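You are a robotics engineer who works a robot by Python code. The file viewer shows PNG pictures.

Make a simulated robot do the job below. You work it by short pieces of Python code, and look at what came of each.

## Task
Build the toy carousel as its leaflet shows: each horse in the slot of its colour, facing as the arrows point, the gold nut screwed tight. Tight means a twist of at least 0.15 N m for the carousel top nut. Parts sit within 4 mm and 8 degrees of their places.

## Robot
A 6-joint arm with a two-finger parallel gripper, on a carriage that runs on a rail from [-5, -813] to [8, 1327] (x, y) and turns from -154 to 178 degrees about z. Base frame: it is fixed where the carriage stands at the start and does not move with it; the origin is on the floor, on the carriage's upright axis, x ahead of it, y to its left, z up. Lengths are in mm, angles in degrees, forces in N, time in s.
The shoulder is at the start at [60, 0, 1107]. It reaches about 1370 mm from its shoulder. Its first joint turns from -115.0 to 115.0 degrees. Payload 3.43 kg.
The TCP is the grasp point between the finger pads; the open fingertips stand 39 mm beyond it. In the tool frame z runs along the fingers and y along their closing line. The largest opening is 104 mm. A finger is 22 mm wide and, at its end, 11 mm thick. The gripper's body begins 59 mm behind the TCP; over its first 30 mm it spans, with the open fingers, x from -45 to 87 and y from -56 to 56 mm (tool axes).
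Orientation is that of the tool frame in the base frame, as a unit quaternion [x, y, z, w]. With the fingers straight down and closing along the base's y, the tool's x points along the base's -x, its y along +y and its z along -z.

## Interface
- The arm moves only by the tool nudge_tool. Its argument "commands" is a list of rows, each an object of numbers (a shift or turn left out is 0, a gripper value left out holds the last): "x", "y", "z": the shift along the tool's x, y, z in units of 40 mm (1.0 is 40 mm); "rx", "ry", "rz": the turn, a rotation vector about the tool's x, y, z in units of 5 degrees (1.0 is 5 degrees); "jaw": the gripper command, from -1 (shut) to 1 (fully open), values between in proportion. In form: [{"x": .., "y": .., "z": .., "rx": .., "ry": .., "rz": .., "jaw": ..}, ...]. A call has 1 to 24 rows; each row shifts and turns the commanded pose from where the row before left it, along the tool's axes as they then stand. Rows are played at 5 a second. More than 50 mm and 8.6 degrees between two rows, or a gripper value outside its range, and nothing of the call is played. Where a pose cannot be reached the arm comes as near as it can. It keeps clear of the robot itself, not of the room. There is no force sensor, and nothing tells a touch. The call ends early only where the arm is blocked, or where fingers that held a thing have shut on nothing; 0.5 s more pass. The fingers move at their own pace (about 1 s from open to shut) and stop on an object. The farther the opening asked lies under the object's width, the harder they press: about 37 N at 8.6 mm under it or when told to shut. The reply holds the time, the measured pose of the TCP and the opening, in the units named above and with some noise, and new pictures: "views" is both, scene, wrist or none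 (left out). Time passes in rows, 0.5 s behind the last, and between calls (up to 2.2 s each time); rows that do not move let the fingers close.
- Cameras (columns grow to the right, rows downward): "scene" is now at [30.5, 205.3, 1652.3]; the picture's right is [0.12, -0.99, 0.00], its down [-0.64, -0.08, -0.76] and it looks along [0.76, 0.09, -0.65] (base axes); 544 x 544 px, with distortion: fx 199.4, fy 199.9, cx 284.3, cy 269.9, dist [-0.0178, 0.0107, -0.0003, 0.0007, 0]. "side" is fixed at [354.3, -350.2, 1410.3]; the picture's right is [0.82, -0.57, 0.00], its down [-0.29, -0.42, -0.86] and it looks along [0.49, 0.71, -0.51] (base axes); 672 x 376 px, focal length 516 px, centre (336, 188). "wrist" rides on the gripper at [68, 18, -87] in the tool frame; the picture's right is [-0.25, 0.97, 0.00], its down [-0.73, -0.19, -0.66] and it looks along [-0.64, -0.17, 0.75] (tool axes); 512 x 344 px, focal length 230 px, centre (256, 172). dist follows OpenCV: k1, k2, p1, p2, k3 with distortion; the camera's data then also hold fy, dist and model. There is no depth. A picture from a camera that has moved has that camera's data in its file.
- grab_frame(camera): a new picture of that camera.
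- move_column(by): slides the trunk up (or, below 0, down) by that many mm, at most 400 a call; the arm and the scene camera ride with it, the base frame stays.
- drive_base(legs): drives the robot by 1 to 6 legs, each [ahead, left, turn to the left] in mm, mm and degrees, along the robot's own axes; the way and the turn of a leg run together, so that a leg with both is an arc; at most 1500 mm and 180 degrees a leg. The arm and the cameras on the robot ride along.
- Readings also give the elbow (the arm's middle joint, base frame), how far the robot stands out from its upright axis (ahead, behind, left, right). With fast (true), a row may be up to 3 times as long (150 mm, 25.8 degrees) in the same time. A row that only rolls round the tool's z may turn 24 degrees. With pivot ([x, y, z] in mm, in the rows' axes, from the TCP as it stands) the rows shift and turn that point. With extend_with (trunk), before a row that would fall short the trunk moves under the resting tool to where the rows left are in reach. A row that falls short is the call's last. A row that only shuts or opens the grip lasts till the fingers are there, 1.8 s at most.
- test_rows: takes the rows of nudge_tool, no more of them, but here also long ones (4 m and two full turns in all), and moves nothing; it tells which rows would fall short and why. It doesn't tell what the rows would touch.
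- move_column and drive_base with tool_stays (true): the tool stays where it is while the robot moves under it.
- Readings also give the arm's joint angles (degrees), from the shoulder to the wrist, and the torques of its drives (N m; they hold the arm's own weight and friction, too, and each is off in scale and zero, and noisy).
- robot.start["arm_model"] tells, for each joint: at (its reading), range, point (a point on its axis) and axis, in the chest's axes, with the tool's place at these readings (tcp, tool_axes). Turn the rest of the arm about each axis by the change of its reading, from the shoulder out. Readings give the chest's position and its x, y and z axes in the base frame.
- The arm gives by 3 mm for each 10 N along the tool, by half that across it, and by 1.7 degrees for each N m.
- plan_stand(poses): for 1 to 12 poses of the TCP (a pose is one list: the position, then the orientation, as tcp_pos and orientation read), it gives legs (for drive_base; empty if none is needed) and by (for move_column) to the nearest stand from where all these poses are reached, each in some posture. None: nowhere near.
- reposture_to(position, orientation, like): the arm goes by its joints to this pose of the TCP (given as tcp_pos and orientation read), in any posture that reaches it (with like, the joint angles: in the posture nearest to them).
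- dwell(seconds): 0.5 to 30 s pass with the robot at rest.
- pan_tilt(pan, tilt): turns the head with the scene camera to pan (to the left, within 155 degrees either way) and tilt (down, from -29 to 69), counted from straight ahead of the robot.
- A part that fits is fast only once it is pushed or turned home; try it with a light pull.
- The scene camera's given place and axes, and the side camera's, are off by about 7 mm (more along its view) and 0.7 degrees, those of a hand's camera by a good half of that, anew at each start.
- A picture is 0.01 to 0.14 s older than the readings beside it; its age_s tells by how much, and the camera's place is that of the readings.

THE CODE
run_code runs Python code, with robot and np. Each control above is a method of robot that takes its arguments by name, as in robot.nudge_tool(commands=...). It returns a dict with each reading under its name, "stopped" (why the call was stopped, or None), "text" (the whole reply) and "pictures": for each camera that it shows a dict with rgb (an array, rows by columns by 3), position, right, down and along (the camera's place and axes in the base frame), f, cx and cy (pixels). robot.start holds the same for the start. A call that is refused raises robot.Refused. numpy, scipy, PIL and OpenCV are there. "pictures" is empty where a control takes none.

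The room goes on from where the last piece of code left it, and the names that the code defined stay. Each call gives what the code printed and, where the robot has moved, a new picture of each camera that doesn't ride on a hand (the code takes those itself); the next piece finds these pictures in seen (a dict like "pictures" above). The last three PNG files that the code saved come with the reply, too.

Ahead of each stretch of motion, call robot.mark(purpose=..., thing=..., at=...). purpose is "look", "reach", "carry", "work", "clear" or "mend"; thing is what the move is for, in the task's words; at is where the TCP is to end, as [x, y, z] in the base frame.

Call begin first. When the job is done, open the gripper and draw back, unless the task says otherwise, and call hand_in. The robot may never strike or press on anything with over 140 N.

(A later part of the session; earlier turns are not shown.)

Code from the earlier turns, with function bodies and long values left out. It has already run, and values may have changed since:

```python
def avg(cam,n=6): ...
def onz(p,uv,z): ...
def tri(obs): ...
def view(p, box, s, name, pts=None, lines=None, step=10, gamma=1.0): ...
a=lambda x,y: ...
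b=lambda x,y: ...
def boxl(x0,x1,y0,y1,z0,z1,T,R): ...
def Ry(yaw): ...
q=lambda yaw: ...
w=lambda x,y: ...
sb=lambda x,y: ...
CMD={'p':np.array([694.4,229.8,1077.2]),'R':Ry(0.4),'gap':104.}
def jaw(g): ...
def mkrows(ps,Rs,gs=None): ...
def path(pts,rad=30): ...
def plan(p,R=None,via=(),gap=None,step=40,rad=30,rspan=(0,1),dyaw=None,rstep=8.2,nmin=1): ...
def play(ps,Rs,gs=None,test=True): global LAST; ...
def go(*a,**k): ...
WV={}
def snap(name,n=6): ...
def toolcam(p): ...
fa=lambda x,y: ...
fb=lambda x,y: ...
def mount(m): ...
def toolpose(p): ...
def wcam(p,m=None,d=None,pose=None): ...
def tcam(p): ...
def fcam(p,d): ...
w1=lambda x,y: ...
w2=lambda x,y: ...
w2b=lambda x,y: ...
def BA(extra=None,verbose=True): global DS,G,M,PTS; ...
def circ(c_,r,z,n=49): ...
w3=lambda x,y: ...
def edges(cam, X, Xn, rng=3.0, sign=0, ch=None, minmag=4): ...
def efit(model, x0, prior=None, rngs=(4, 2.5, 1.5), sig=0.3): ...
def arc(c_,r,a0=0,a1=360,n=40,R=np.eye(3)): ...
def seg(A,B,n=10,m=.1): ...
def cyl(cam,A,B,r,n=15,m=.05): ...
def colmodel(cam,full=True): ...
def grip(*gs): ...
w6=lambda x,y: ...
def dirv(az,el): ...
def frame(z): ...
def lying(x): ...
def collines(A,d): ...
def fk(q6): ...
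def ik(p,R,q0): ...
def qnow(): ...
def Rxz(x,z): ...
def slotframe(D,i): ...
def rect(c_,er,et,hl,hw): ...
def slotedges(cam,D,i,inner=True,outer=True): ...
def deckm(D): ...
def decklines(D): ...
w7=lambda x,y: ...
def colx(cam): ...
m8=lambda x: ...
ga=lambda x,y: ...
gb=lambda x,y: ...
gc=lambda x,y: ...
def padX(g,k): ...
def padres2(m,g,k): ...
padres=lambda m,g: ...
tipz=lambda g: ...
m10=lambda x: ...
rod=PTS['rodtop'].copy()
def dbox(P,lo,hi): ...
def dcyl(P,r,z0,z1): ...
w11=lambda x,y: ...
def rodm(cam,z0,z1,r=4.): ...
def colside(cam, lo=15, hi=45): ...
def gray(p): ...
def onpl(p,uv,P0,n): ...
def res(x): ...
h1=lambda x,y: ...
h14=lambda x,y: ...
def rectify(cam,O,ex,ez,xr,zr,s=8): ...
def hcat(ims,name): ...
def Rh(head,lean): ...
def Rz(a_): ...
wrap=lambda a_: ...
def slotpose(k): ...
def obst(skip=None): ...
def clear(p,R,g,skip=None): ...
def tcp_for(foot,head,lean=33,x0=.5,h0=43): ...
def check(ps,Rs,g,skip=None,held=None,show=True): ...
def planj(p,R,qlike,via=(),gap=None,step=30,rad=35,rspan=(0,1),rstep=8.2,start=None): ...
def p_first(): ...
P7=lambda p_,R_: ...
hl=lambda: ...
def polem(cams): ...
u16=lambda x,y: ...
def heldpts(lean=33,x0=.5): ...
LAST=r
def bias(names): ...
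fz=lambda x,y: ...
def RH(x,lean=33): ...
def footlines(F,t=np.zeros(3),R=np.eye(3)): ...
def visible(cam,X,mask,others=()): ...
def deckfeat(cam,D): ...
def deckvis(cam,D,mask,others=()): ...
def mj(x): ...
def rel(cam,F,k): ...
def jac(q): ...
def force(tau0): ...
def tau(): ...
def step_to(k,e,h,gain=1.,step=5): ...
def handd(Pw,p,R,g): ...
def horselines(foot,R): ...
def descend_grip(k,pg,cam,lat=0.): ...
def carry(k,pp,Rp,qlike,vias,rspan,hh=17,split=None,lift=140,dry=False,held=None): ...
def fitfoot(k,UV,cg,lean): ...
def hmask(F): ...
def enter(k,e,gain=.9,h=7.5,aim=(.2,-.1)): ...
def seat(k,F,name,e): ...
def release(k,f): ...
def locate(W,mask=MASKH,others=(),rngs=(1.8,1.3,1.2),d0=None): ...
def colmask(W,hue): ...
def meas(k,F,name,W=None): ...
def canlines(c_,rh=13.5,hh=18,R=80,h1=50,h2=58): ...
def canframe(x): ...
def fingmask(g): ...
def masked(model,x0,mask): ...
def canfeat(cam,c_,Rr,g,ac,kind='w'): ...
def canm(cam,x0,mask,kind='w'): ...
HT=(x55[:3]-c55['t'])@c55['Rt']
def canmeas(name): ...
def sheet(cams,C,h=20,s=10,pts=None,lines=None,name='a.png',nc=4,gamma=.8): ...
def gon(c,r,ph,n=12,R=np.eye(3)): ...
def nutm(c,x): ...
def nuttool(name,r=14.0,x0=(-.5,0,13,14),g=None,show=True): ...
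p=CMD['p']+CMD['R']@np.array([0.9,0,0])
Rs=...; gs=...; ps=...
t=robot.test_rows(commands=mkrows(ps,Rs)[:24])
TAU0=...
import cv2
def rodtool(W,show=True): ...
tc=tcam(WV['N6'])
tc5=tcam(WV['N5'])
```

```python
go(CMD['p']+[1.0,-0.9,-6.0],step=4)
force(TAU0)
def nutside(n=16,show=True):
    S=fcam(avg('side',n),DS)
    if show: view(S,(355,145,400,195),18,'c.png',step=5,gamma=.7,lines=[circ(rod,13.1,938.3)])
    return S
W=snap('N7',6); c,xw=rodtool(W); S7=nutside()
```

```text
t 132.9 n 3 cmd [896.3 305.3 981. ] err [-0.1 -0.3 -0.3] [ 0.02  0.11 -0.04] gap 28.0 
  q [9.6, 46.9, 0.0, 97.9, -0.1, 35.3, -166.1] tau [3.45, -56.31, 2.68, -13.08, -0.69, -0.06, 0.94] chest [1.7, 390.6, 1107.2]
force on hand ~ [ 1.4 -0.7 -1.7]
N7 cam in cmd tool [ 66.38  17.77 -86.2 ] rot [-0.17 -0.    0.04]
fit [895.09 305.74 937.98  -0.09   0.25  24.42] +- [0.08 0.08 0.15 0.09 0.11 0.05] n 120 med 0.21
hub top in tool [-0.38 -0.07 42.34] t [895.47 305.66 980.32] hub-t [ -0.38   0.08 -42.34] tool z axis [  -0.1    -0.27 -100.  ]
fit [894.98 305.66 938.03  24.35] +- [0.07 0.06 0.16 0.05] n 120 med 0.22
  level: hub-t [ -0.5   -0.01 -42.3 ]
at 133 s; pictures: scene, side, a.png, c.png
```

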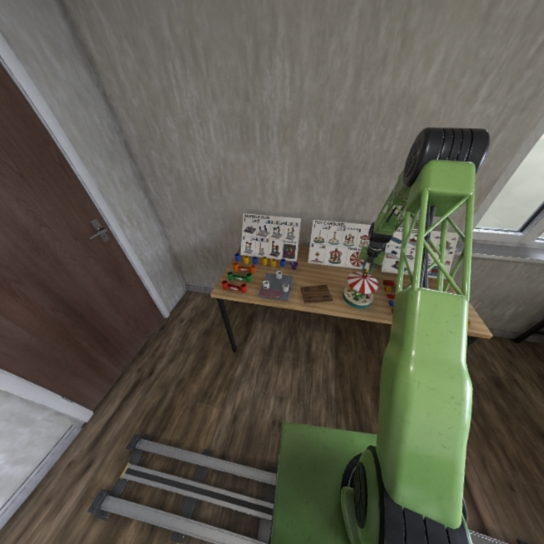

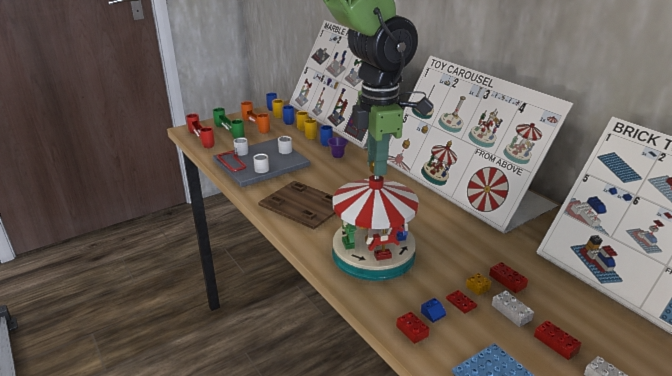

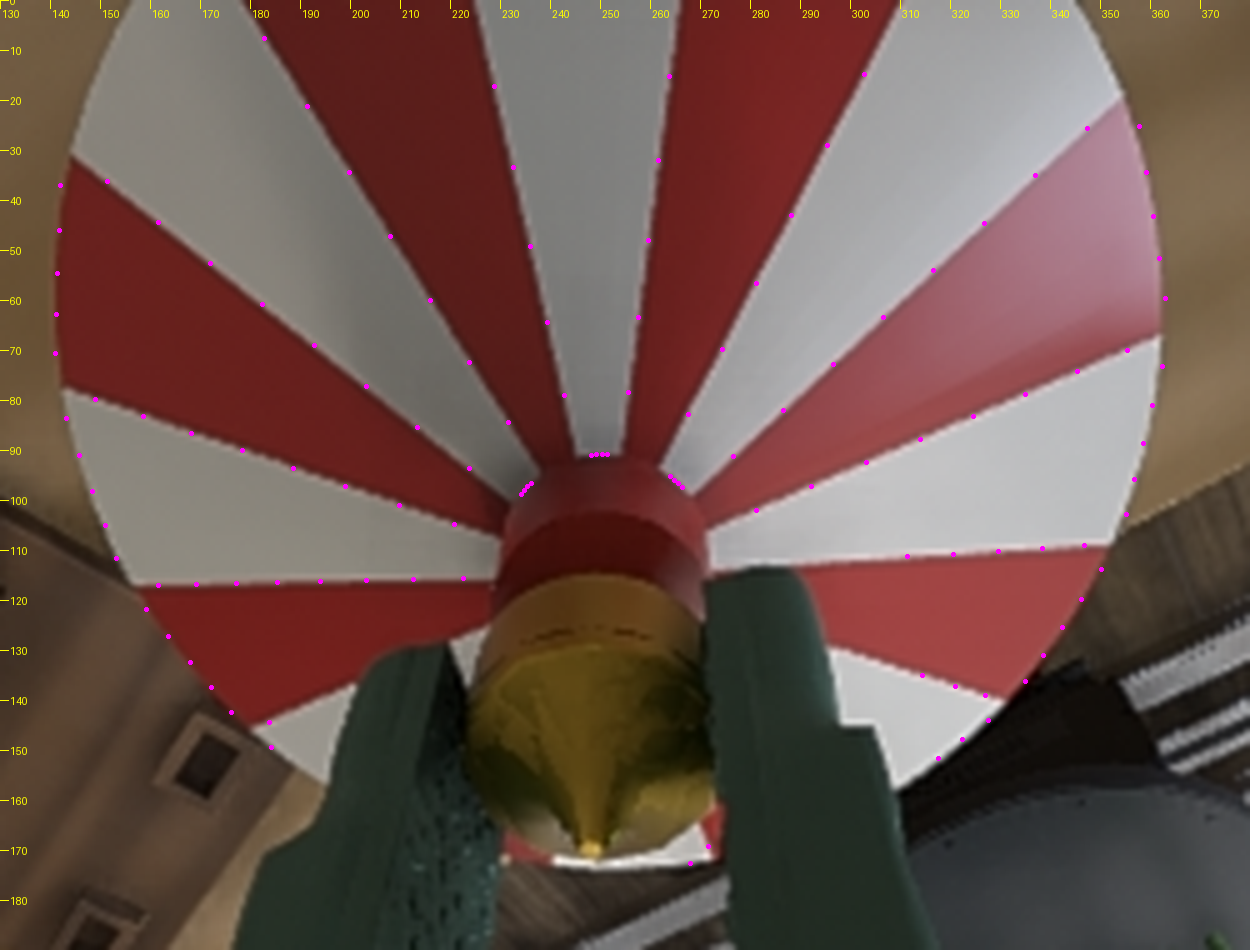

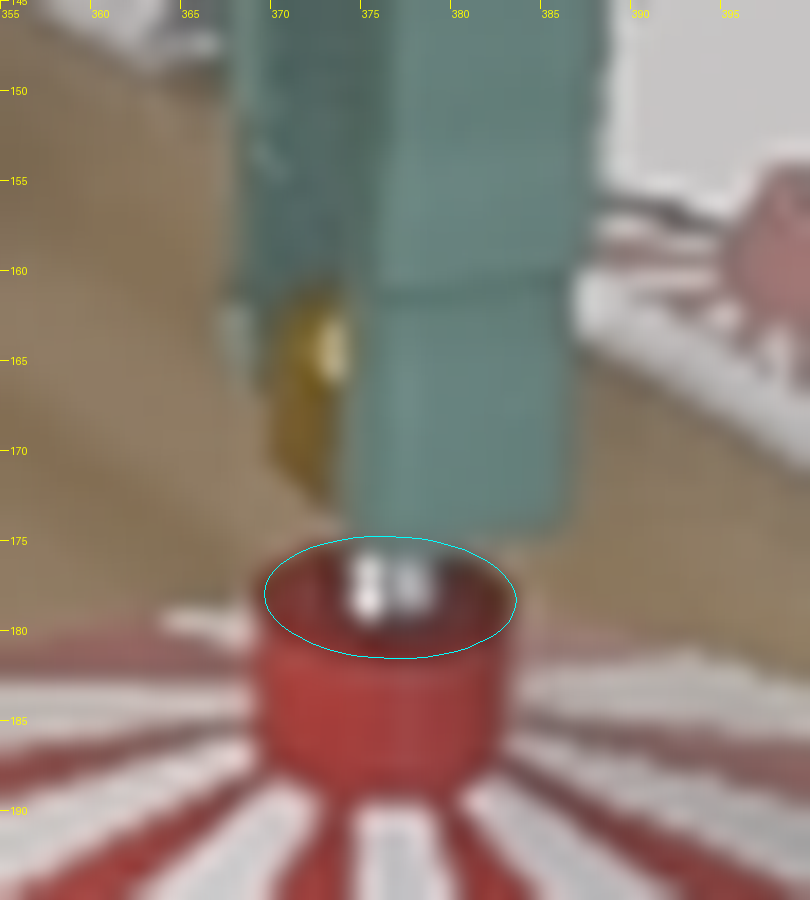

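```python
TAU0=tau()
go(CMD['p']+[0,0,-7.0],step=3)
force(TAU0)
W=snap('N8',6); c,xw=rodtool(W); S8=nutside()
```

```text
t 133.8 n 4 cmd [896.3 305.3 974. ] err [-0.2 -0.8  3.2] [ 0.13  0.09 -0.04] gap 28.0 
  q [9.7, 47.2, 0.0, 97.8, 0.1, 35.2, -166.3] tau [6.08, -50.84, 2.11, -11.78, -0.89, -0.67, 0.94] chest [1.2, 390.8, 1107.3]
force on hand ~ [-2.1  3.1  7.4]
N8 cam in cmd tool [ 69.03  17.44 -90.7 ] rot [-0.08 -0.03 -0.  ]
fit [895.8  305.42 938.11  -0.11   0.24  24.45] +- [0.08 0.08 0.15 0.09 0.1  0.05] n 118 med 0.2
hub top in tool [-0.92  0.01 39.25] t [896.71 305.16 977.36] hub-t [ -0.91   0.26 -39.25] tool z axis [  -0.1    -0.11 -100.  ]
fit [895.7  305.33 938.16  24.38] +- [0.07 0.06 0.15 0.05] n 117 med 0.21
  level: hub-t [ -1.     0.17 -39.19]
at 134 s; pictures: scene, side, a.png, c.png
```

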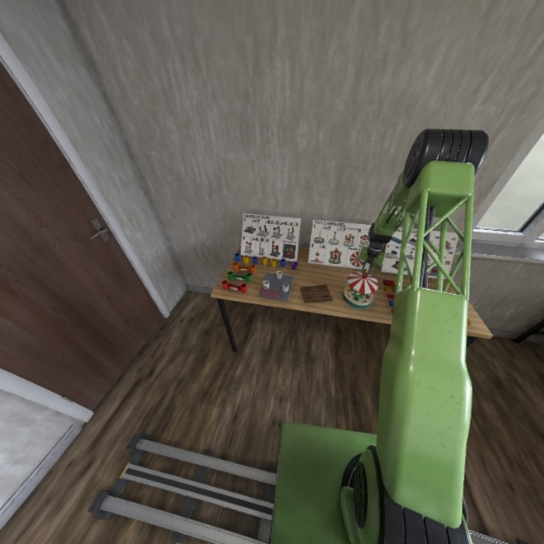

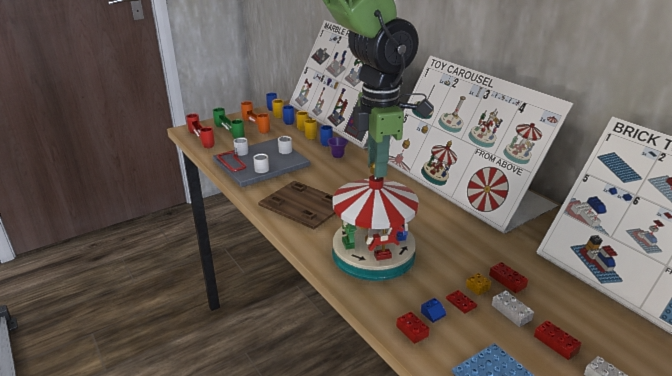

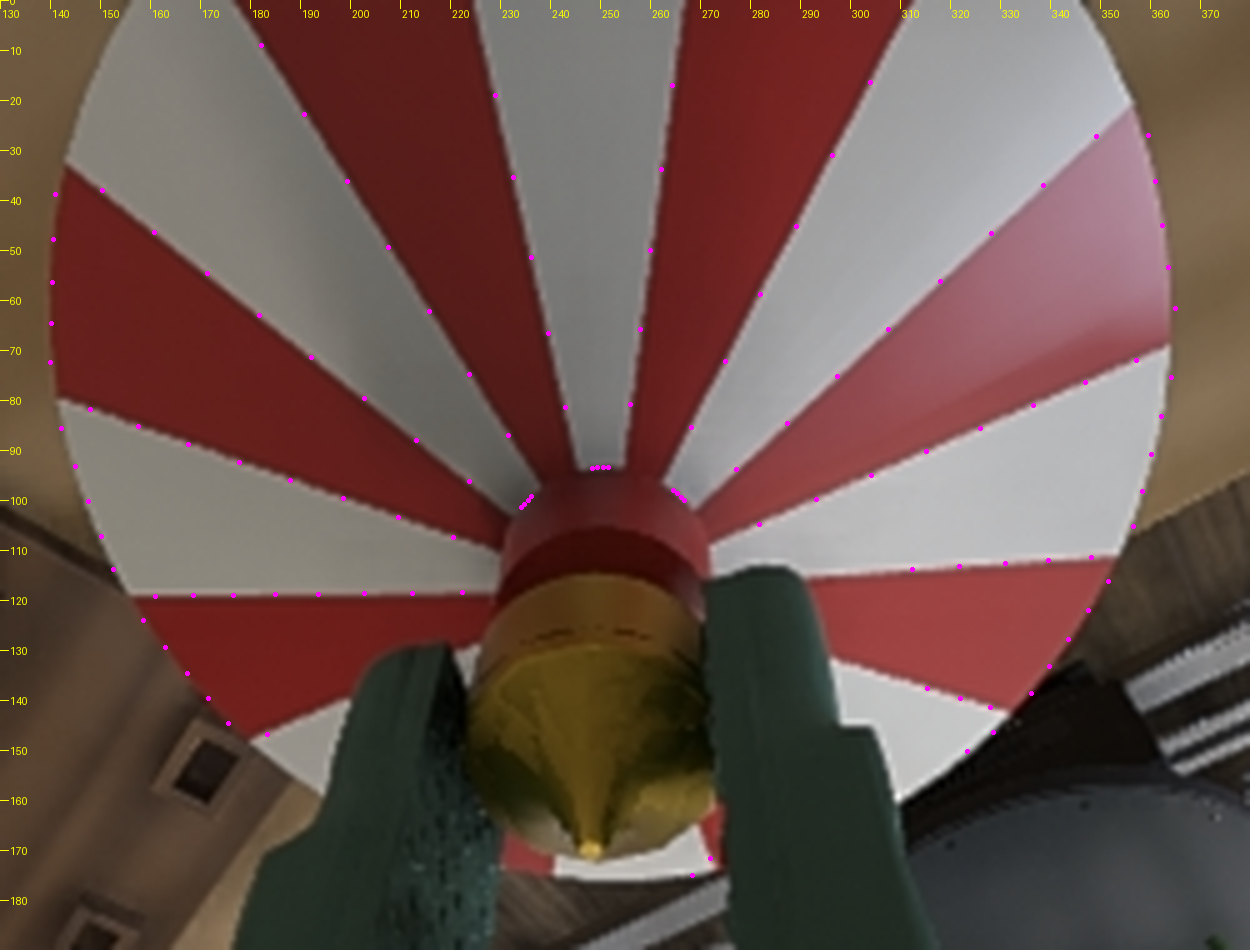

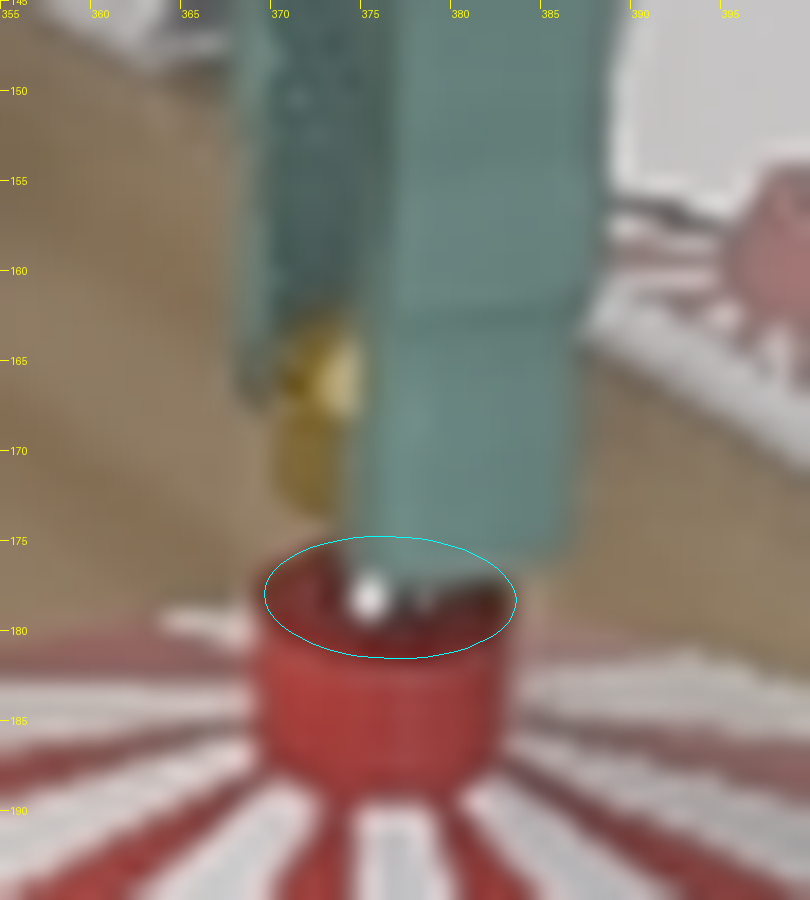

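```python
robot.mark(purpose='work',thing='gold nut',at=[895.6,306,966])
YAW=160.
def turn(deg,dp=(0,0,0),per=22.,gap=None):
    # deg>0: clockwise from above
    global YAW
    ps=[];Rs=[];p=CMD['p']+np.array(dp,float); y=YAW; sg=np.sign(deg); left=abs(deg)
    if np.any(dp):
        a=min(8,left); y-=sg*a; left-=a; ps.append(p);Rs.append(Ry(y))
    n=int(np.ceil(left/per-1e-9))
    for i in range(n):
        y-=sg*left/n; ps.append(p);Rs.append(Ry(y))
    r=play(ps,Rs,None if gap is None else [gap]*len(ps)); YAW=y; print('yaw',YAW,LAST["joints allow a turn about the tool's z of"]); return r
turn(110,(-0.7,0.7,0),per=17)
force(TAU0)
W=snap('N9',6); c,xw=rodtool(W); S9=nutside()
```

```text
t 135.7 n 7 cmd [895.6 306.  974. ] err [-0.1 -0.5  0.3] [-0.05  0.1  -0.05] gap 28.0 
  q [9.6, 47.3, 0.0, 98.0, 0.0, 34.9, -56.0] tau [4.88, -57.18, 2.65, -12.8, -0.53, -0.36, 0.82] chest [1.5, 390.6, 1107.2]
yaw 50.0 [220.0, -110.0]
force on hand ~ [-0.6  1.2 -0.2]
N9 cam in cmd tool [ 67.98  18.94 -88.2 ] rot [-0.21  0.11  0.11]
fit [894.84 305.79 938.53   0.18   0.07  24.38] +- [0.09 0.08 0.14 0.1  0.11 0.05] n 120 med 0.25
hub top in tool [ 0.36  0.07 36.02] t [895.28 305.99 974.55] hub-t [ -0.43  -0.2  -36.02] tool z axis [  -0.41    0.08 -100.  ]
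fit [894.79 305.91 938.53  24.34] +- [0.07 0.06 0.14 0.05] n 120 med 0.25
  level: hub-t [ -0.49  -0.08 -36.02]
at 136 s; pictures: scene, side, a.png, c.png
```

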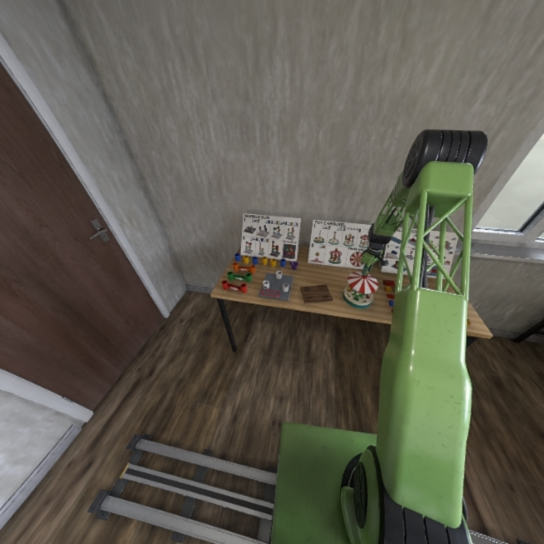

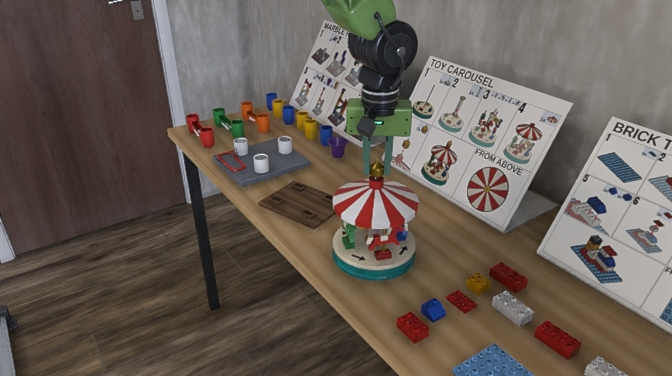

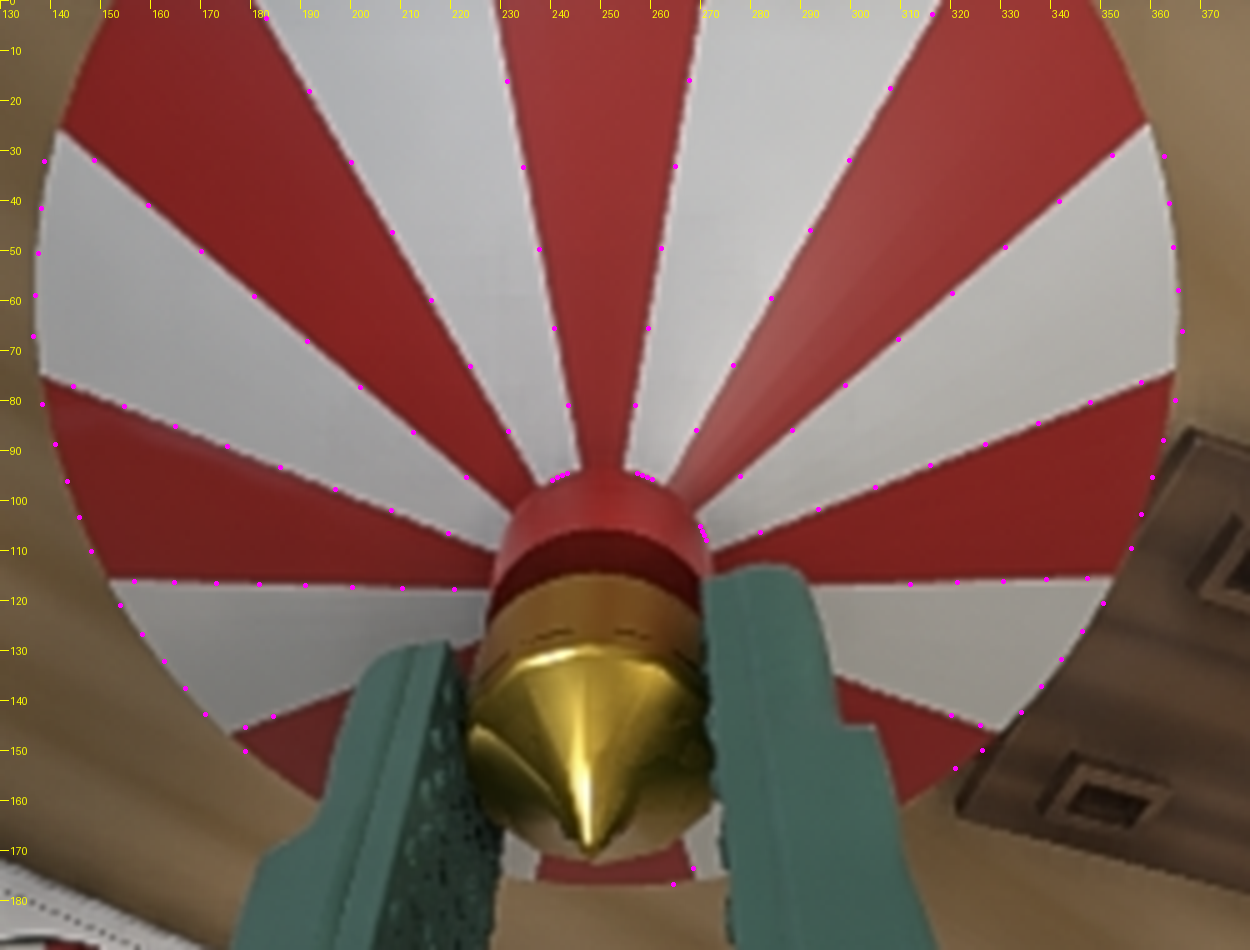

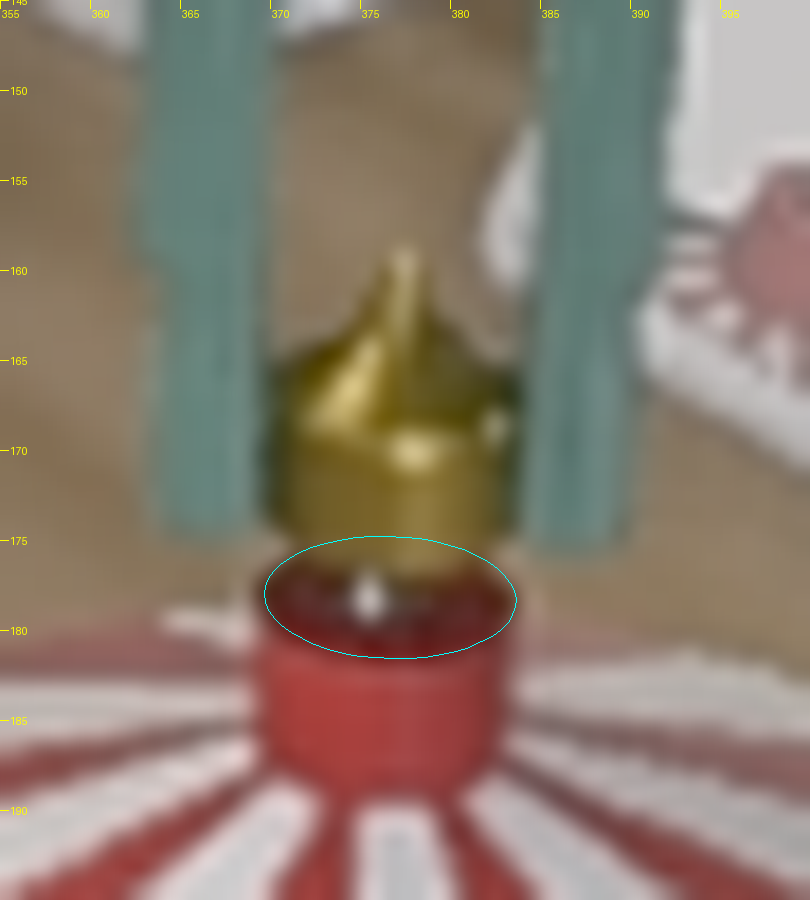

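```python
turn(80,(-0.1,0.1,-3.5),per=18)
force(TAU0)
W=snap('N10',6); c,xw=rodtool(W); S9=nutside()
```

```text
t 137.3 n 5 cmd [895.5 306.1 970.5] err [-0.2 -0.9  0.7] [ 0.    0.   -0.27] gap 28.0 
  q [9.6, 47.4, 0.0, 98.2, 0.0, 34.4, 24.2] tau [1.63, -54.31, 2.69, -11.39, -0.13, 0.06, 0.81] chest [1.5, 390.4, 1107.2]
yaw -30.0 [140.0, -190.0]
force on hand ~ [ 0.7 -2.7  2.6]
N10 cam in cmd tool [ 68.11  17.37 -87.3 ] rot [-0.09 -0.04  0.41]
fit [894.53 305.86 937.66  -0.2   -0.24  24.13] +- [0.07 0.08 0.14 0.1  0.08 0.05] n 120 med 0.22
hub top in tool [ 0.89  0.38 33.25] t [895.06 305.05 970.91] hub-t [ -0.53   0.81 -33.24] tool z axis [   0.14    0.1  -100.  ]
fit [894.63 305.82 937.76  24.14] +- [0.06 0.07 0.13 0.05] n 119 med 0.22
  level: hub-t [ -0.44   0.78 -33.15]
at 137 s; pictures: scene, side, a.png, c.png
```

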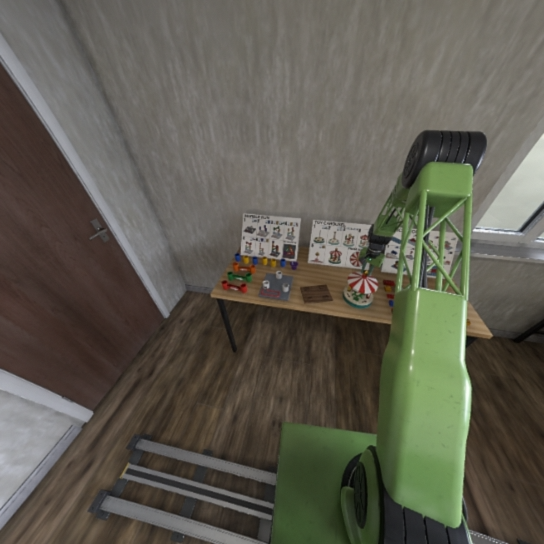

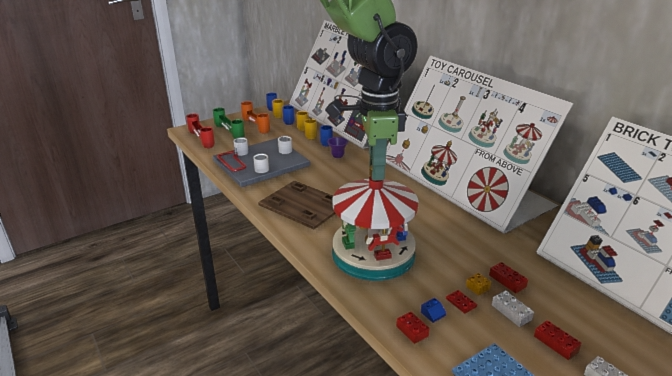

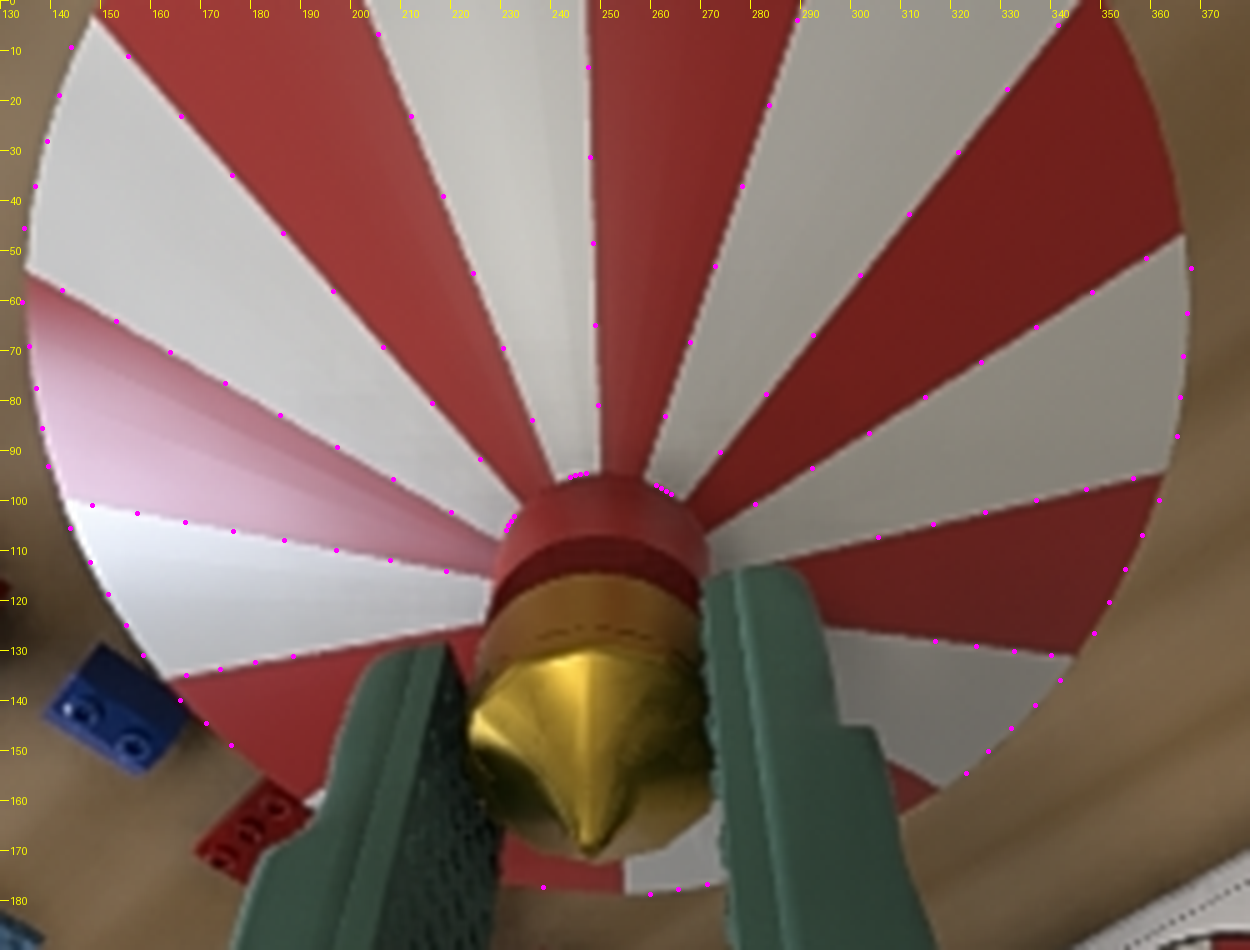

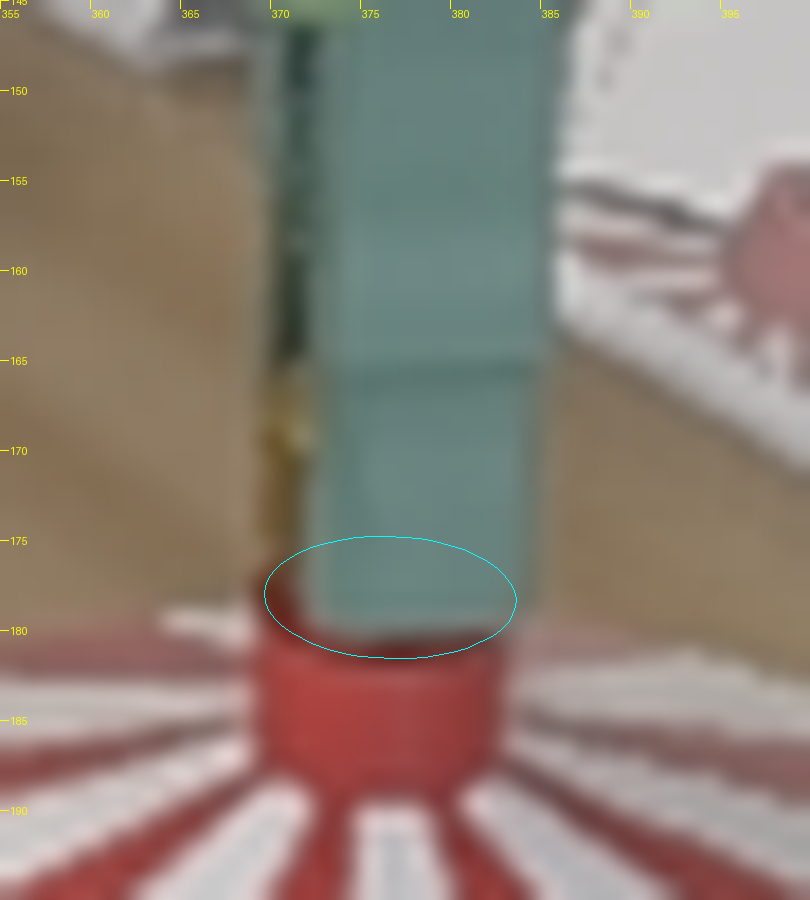

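```python
turn(138,(0.0,-0.3,-2.5),per=19)
force(TAU0)
W=snap('N11',6); c,xw=rodtool(W); S9=nutside()
```

```text
t 139.3 n 8 cmd [895.5 305.8 968. ] err [-0.4 -0.8  4.6] [ 0.    0.   -0.18] gap 28.0 
  q [9.6, 47.5, 0.0, 98.1, -0.2, 34.4, 162.2] tau [2.13, -49.78, 2.86, -12.96, -0.63, -1.13, 0.88] chest [1.0, 390.6, 1107.3]
yaw -168.00000000000003 [10.0, -330.0]
force on hand ~ [-4.9 -0.9  8.8]
N11 cam in cmd tool [ 67.18  17.24 -89.2 ] rot [-0.13  0.    0.17]
fit [895.17 306.21 938.55  -0.09   0.19  24.16] +- [0.09 0.07 0.14 0.08 0.11 0.05] n 117 med 0.22
hub top in tool [ 0.51 -0.32 32.72] t [894.71 305.87 971.28] hub-t [  0.46   0.34 -32.72] tool z axis [   0.05   -0.22 -100.  ]
fit [895.07 306.13 938.55  24.14] +- [0.08 0.05 0.14 0.05] n 117 med 0.23
  level: hub-t [  0.35   0.27 -32.72]
at 139 s; pictures: scene, side, a.png, c.png
```

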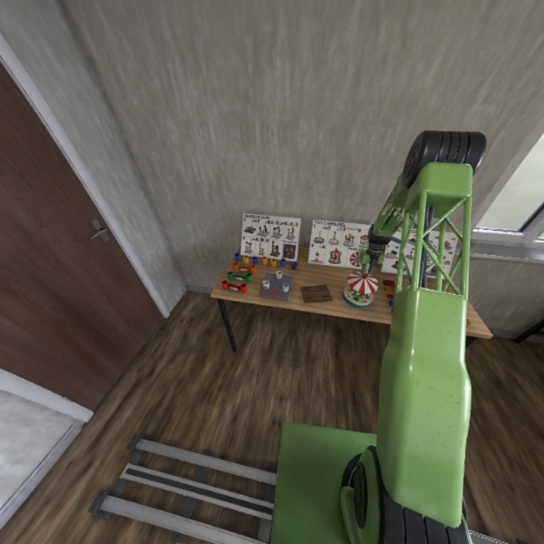

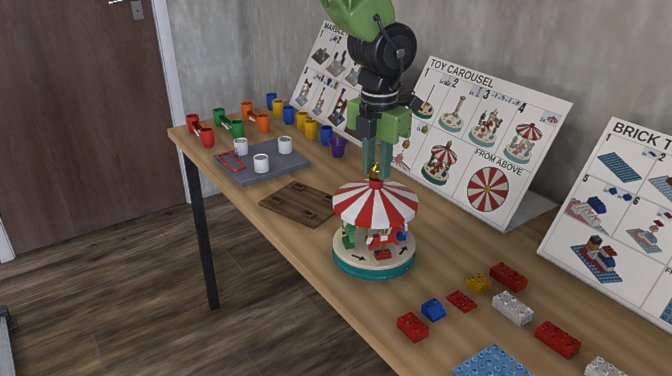

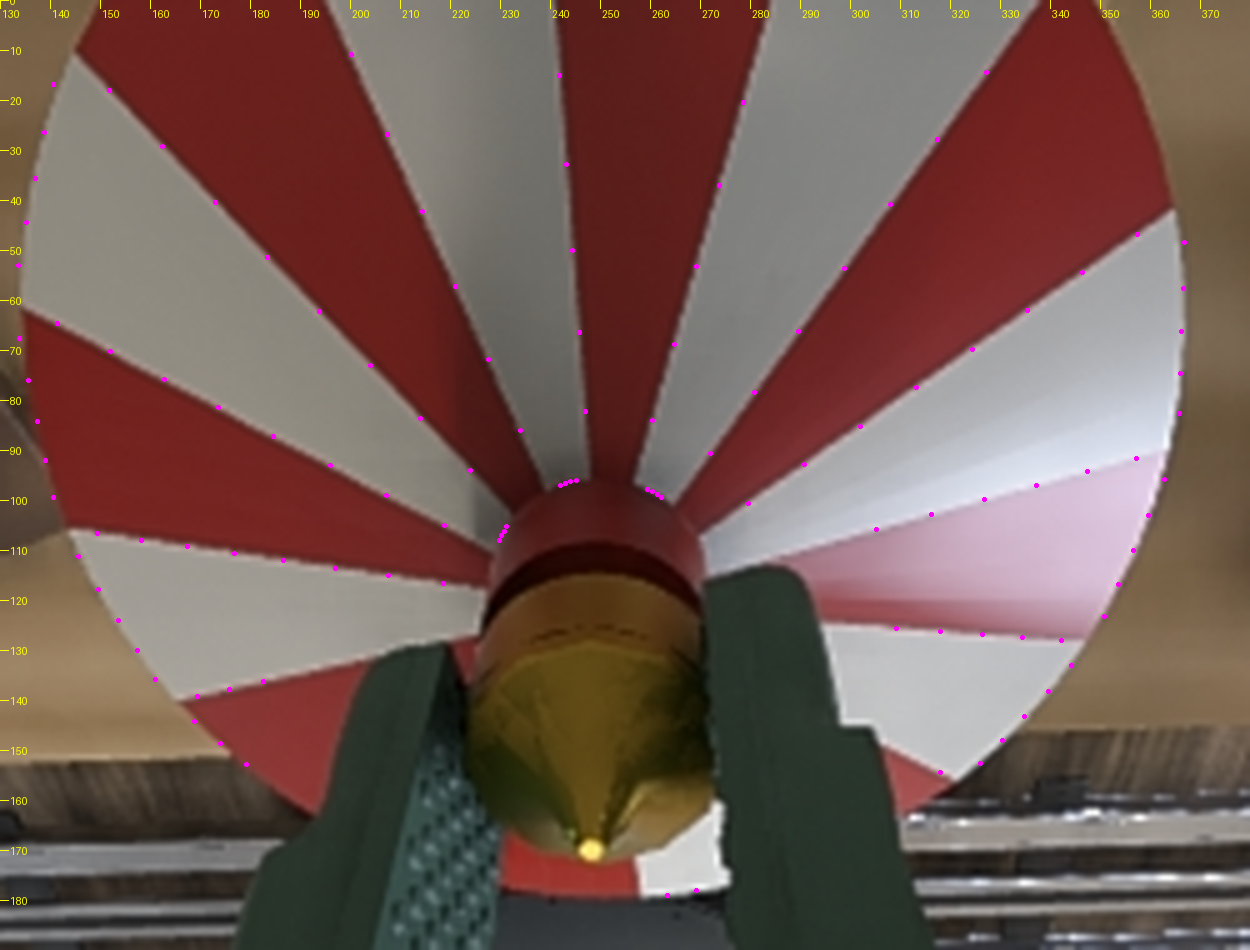

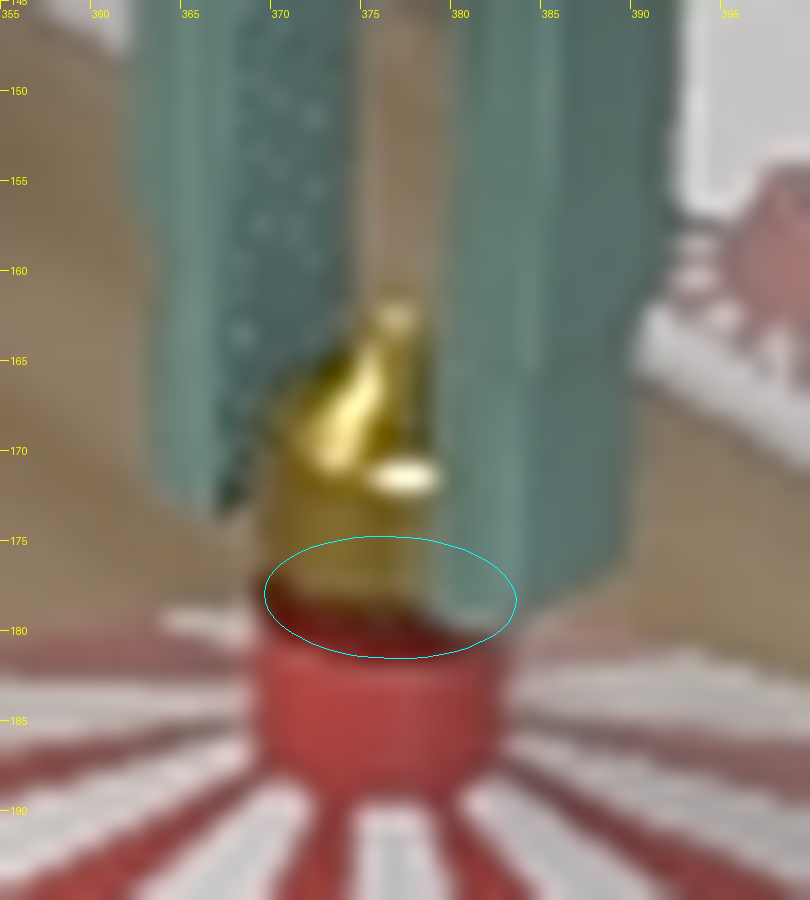

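```python
def rewind(deg,dp=(0,0,0),gopen=36):
    global YAW
    p=CMD['p']+np.array(dp,float); ps=[p,p];Rs=[CMD['R']]*2;gs=[None,gopen]
    if not np.any(dp): ps,Rs,gs=ps[1:],Rs[1:],gs[1:]
    n=int(np.ceil(deg/23.5)); y=YAW
    for i in range(n): y+=deg/n; ps.append(p);Rs.append(Ry(y));gs.append(gopen)
    r=play(ps,Rs,gs); YAW=y; return r
rewind(328,(-0.3,0,2.8))
TAU0=tau()
W=snap('N12',6); c,xw=rodtool(W); S9=nutside()
```

```text
t 144.0 n 16 cmd [895.2 305.8 970.8] err [-0.8 -1.6  0.7] [-0.23  0.04  0.19] gap 36.4 
  q [9.6, 47.4, 0.0, 98.3, -0.5, 34.4, -165.9] tau [3.29, -54.5, 2.45, -12.26, -0.6, -0.55, 0.89] chest [1.2, 390.5, 1107.2]
N12 cam in cmd tool [ 66.58  18.02 -87.7 ] rot [-0.32  0.08 -0.16]
fit [895.32 305.85 938.83   0.04   0.32  24.35] +- [0.08 0.08 0.14 0.08 0.1  0.05] n 116 med 0.22
hub top in tool [ 0.92 -1.3  32.46] t [894.02 305.13 971.3 ] hub-t [  1.29   0.73 -32.47] tool z axis [  -0.05   -0.57 -100.  ]
fit [895.21 305.83 938.95  24.29] +- [0.07 0.06 0.14 0.05] n 116 med 0.21
  level: hub-t [  1.19   0.7  -32.35]
at 144 s; pictures: scene, side, a.png, c.png
```

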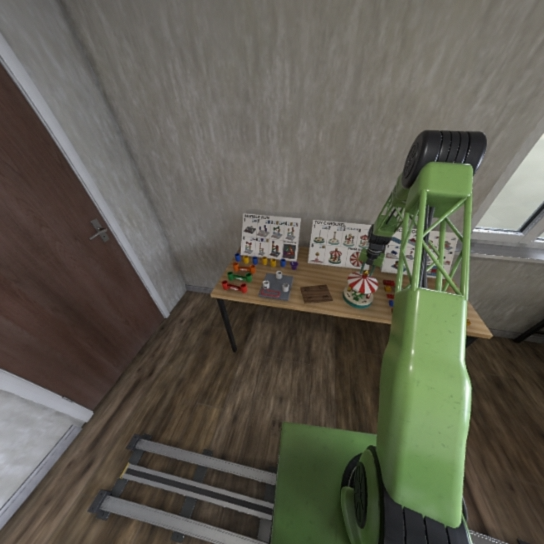

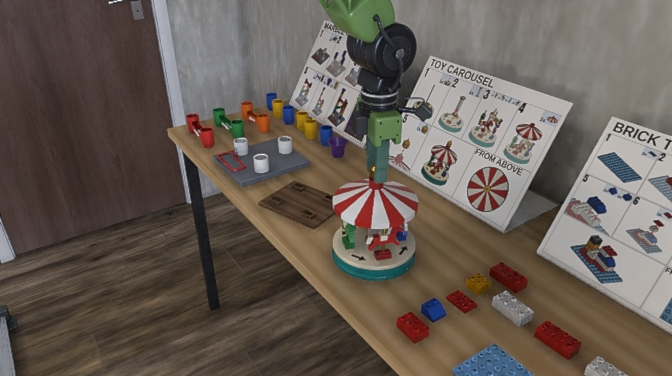

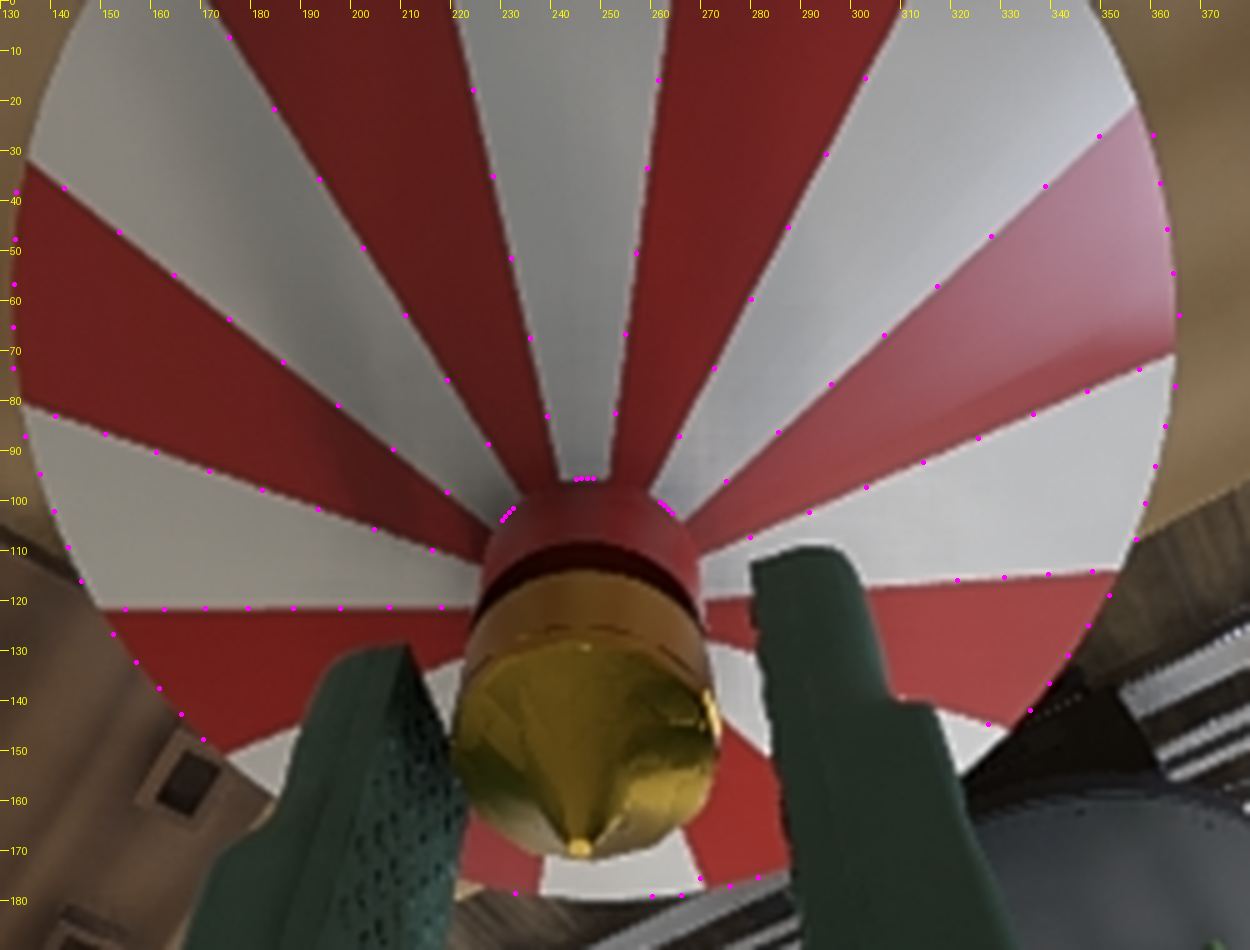

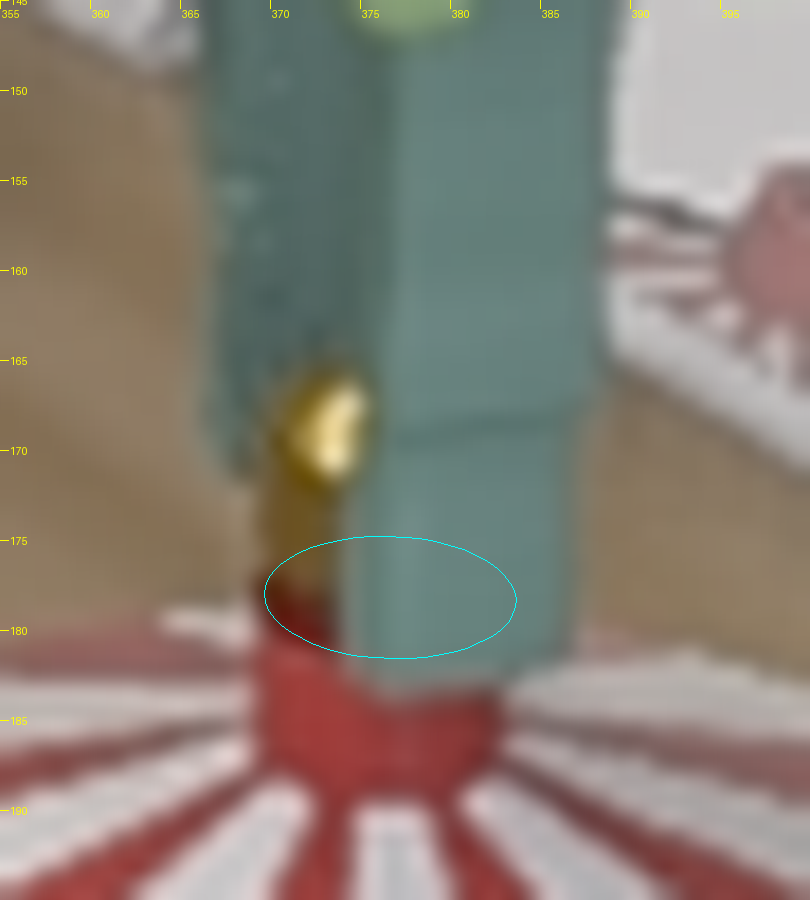

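```python
def regrip(dp=(0,0,0),g=18):
    p=CMD['p']+np.array(dp,float)
    if np.any(dp): return play([p,p],[CMD['R']]*2,[None,g])
    return play([p],[CMD['R']],[g])
regrip((0.7,0.6,0),18); force(TAU0)
W=snap('N13',6); c,xw=rodtool(W)
turn(130,(0,0,-1.5),per=21)
force(TAU0)
W=snap('N14',6); c,xw=rodtool(W); S9=nutside()
```

```text
t 145.8 n 2 cmd [895.9 306.4 970.8] err [-0.5 -1.5 -1.4] [-0.09  0.13  0.08] gap 28.2 
  q [9.6, 47.5, 0.0, 98.1, -0.4, 34.5, -165.8] tau [2.68, -60.5, 2.31, -13.51, -0.43, -0.14, 0.84] chest [1.8, 390.5, 1107.1]
force on hand ~ [ 1.7 -1.1 -7.5]
N13 cam in cmd tool [ 67.63  18.27 -86.  ] rot [-0.32  0.07  0.11]
fit [895.09 305.99 937.87  -0.1    0.33  24.22] +- [0.08 0.07 0.14 0.08 0.09 0.05] n 126 med 0.23
hub top in tool [-0.46 -0.41 31.54] t [895.41 305.62 969.41] hub-t [ -0.32   0.37 -31.54] tool z axis [  -0.08   -0.56 -100.  ]
fit [894.96 305.87 937.99  24.13] +- [0.07 0.06 0.14 0.05] n 125 med 0.22
  level: hub-t [ -0.44   0.26 -31.42]
t 147.7 n 7 cmd [895.9 306.4 969.3] err [-0.3 -1.1  0. ] [ 0.02  0.36 -0.09] gap 28.2 
  q [9.6, 47.6, 0.0, 97.9, -0.1, 34.9, -35.9] tau [3.67, -59.86, 2.15, -15.82, -0.68, -0.58, 0.76] chest [1.6, 390.6, 1107.2]
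yaw 29.999999999999954 [200.0, -130.0]
force on hand ~ [-1.   0.6 -7.1]
N14 cam in cmd tool [ 68.14  17.98 -87.4 ] rot [-0.26  0.44  0.26]
fit [895.49 306.34 937.82   0.05   0.31  23.42] +- [0.08 0.07 0.14 0.07 0.09 0.05] n 123 med 0.23
hub top in tool [-0.6   0.57 31.27] t [895.53 305.54 969.1 ] hub-t [ -0.04   0.8  -31.28] tool z axis [  -0.89    0.02 -100.  ]
fit [895.44 306.39 937.62  23.38] +- [0.09 0.05 0.16 0.05] n 123 med 0.23
  level: hub-t [ -0.1    0.85 -31.48]
at 148 s; pictures: scene, side, a.png, c.png
```

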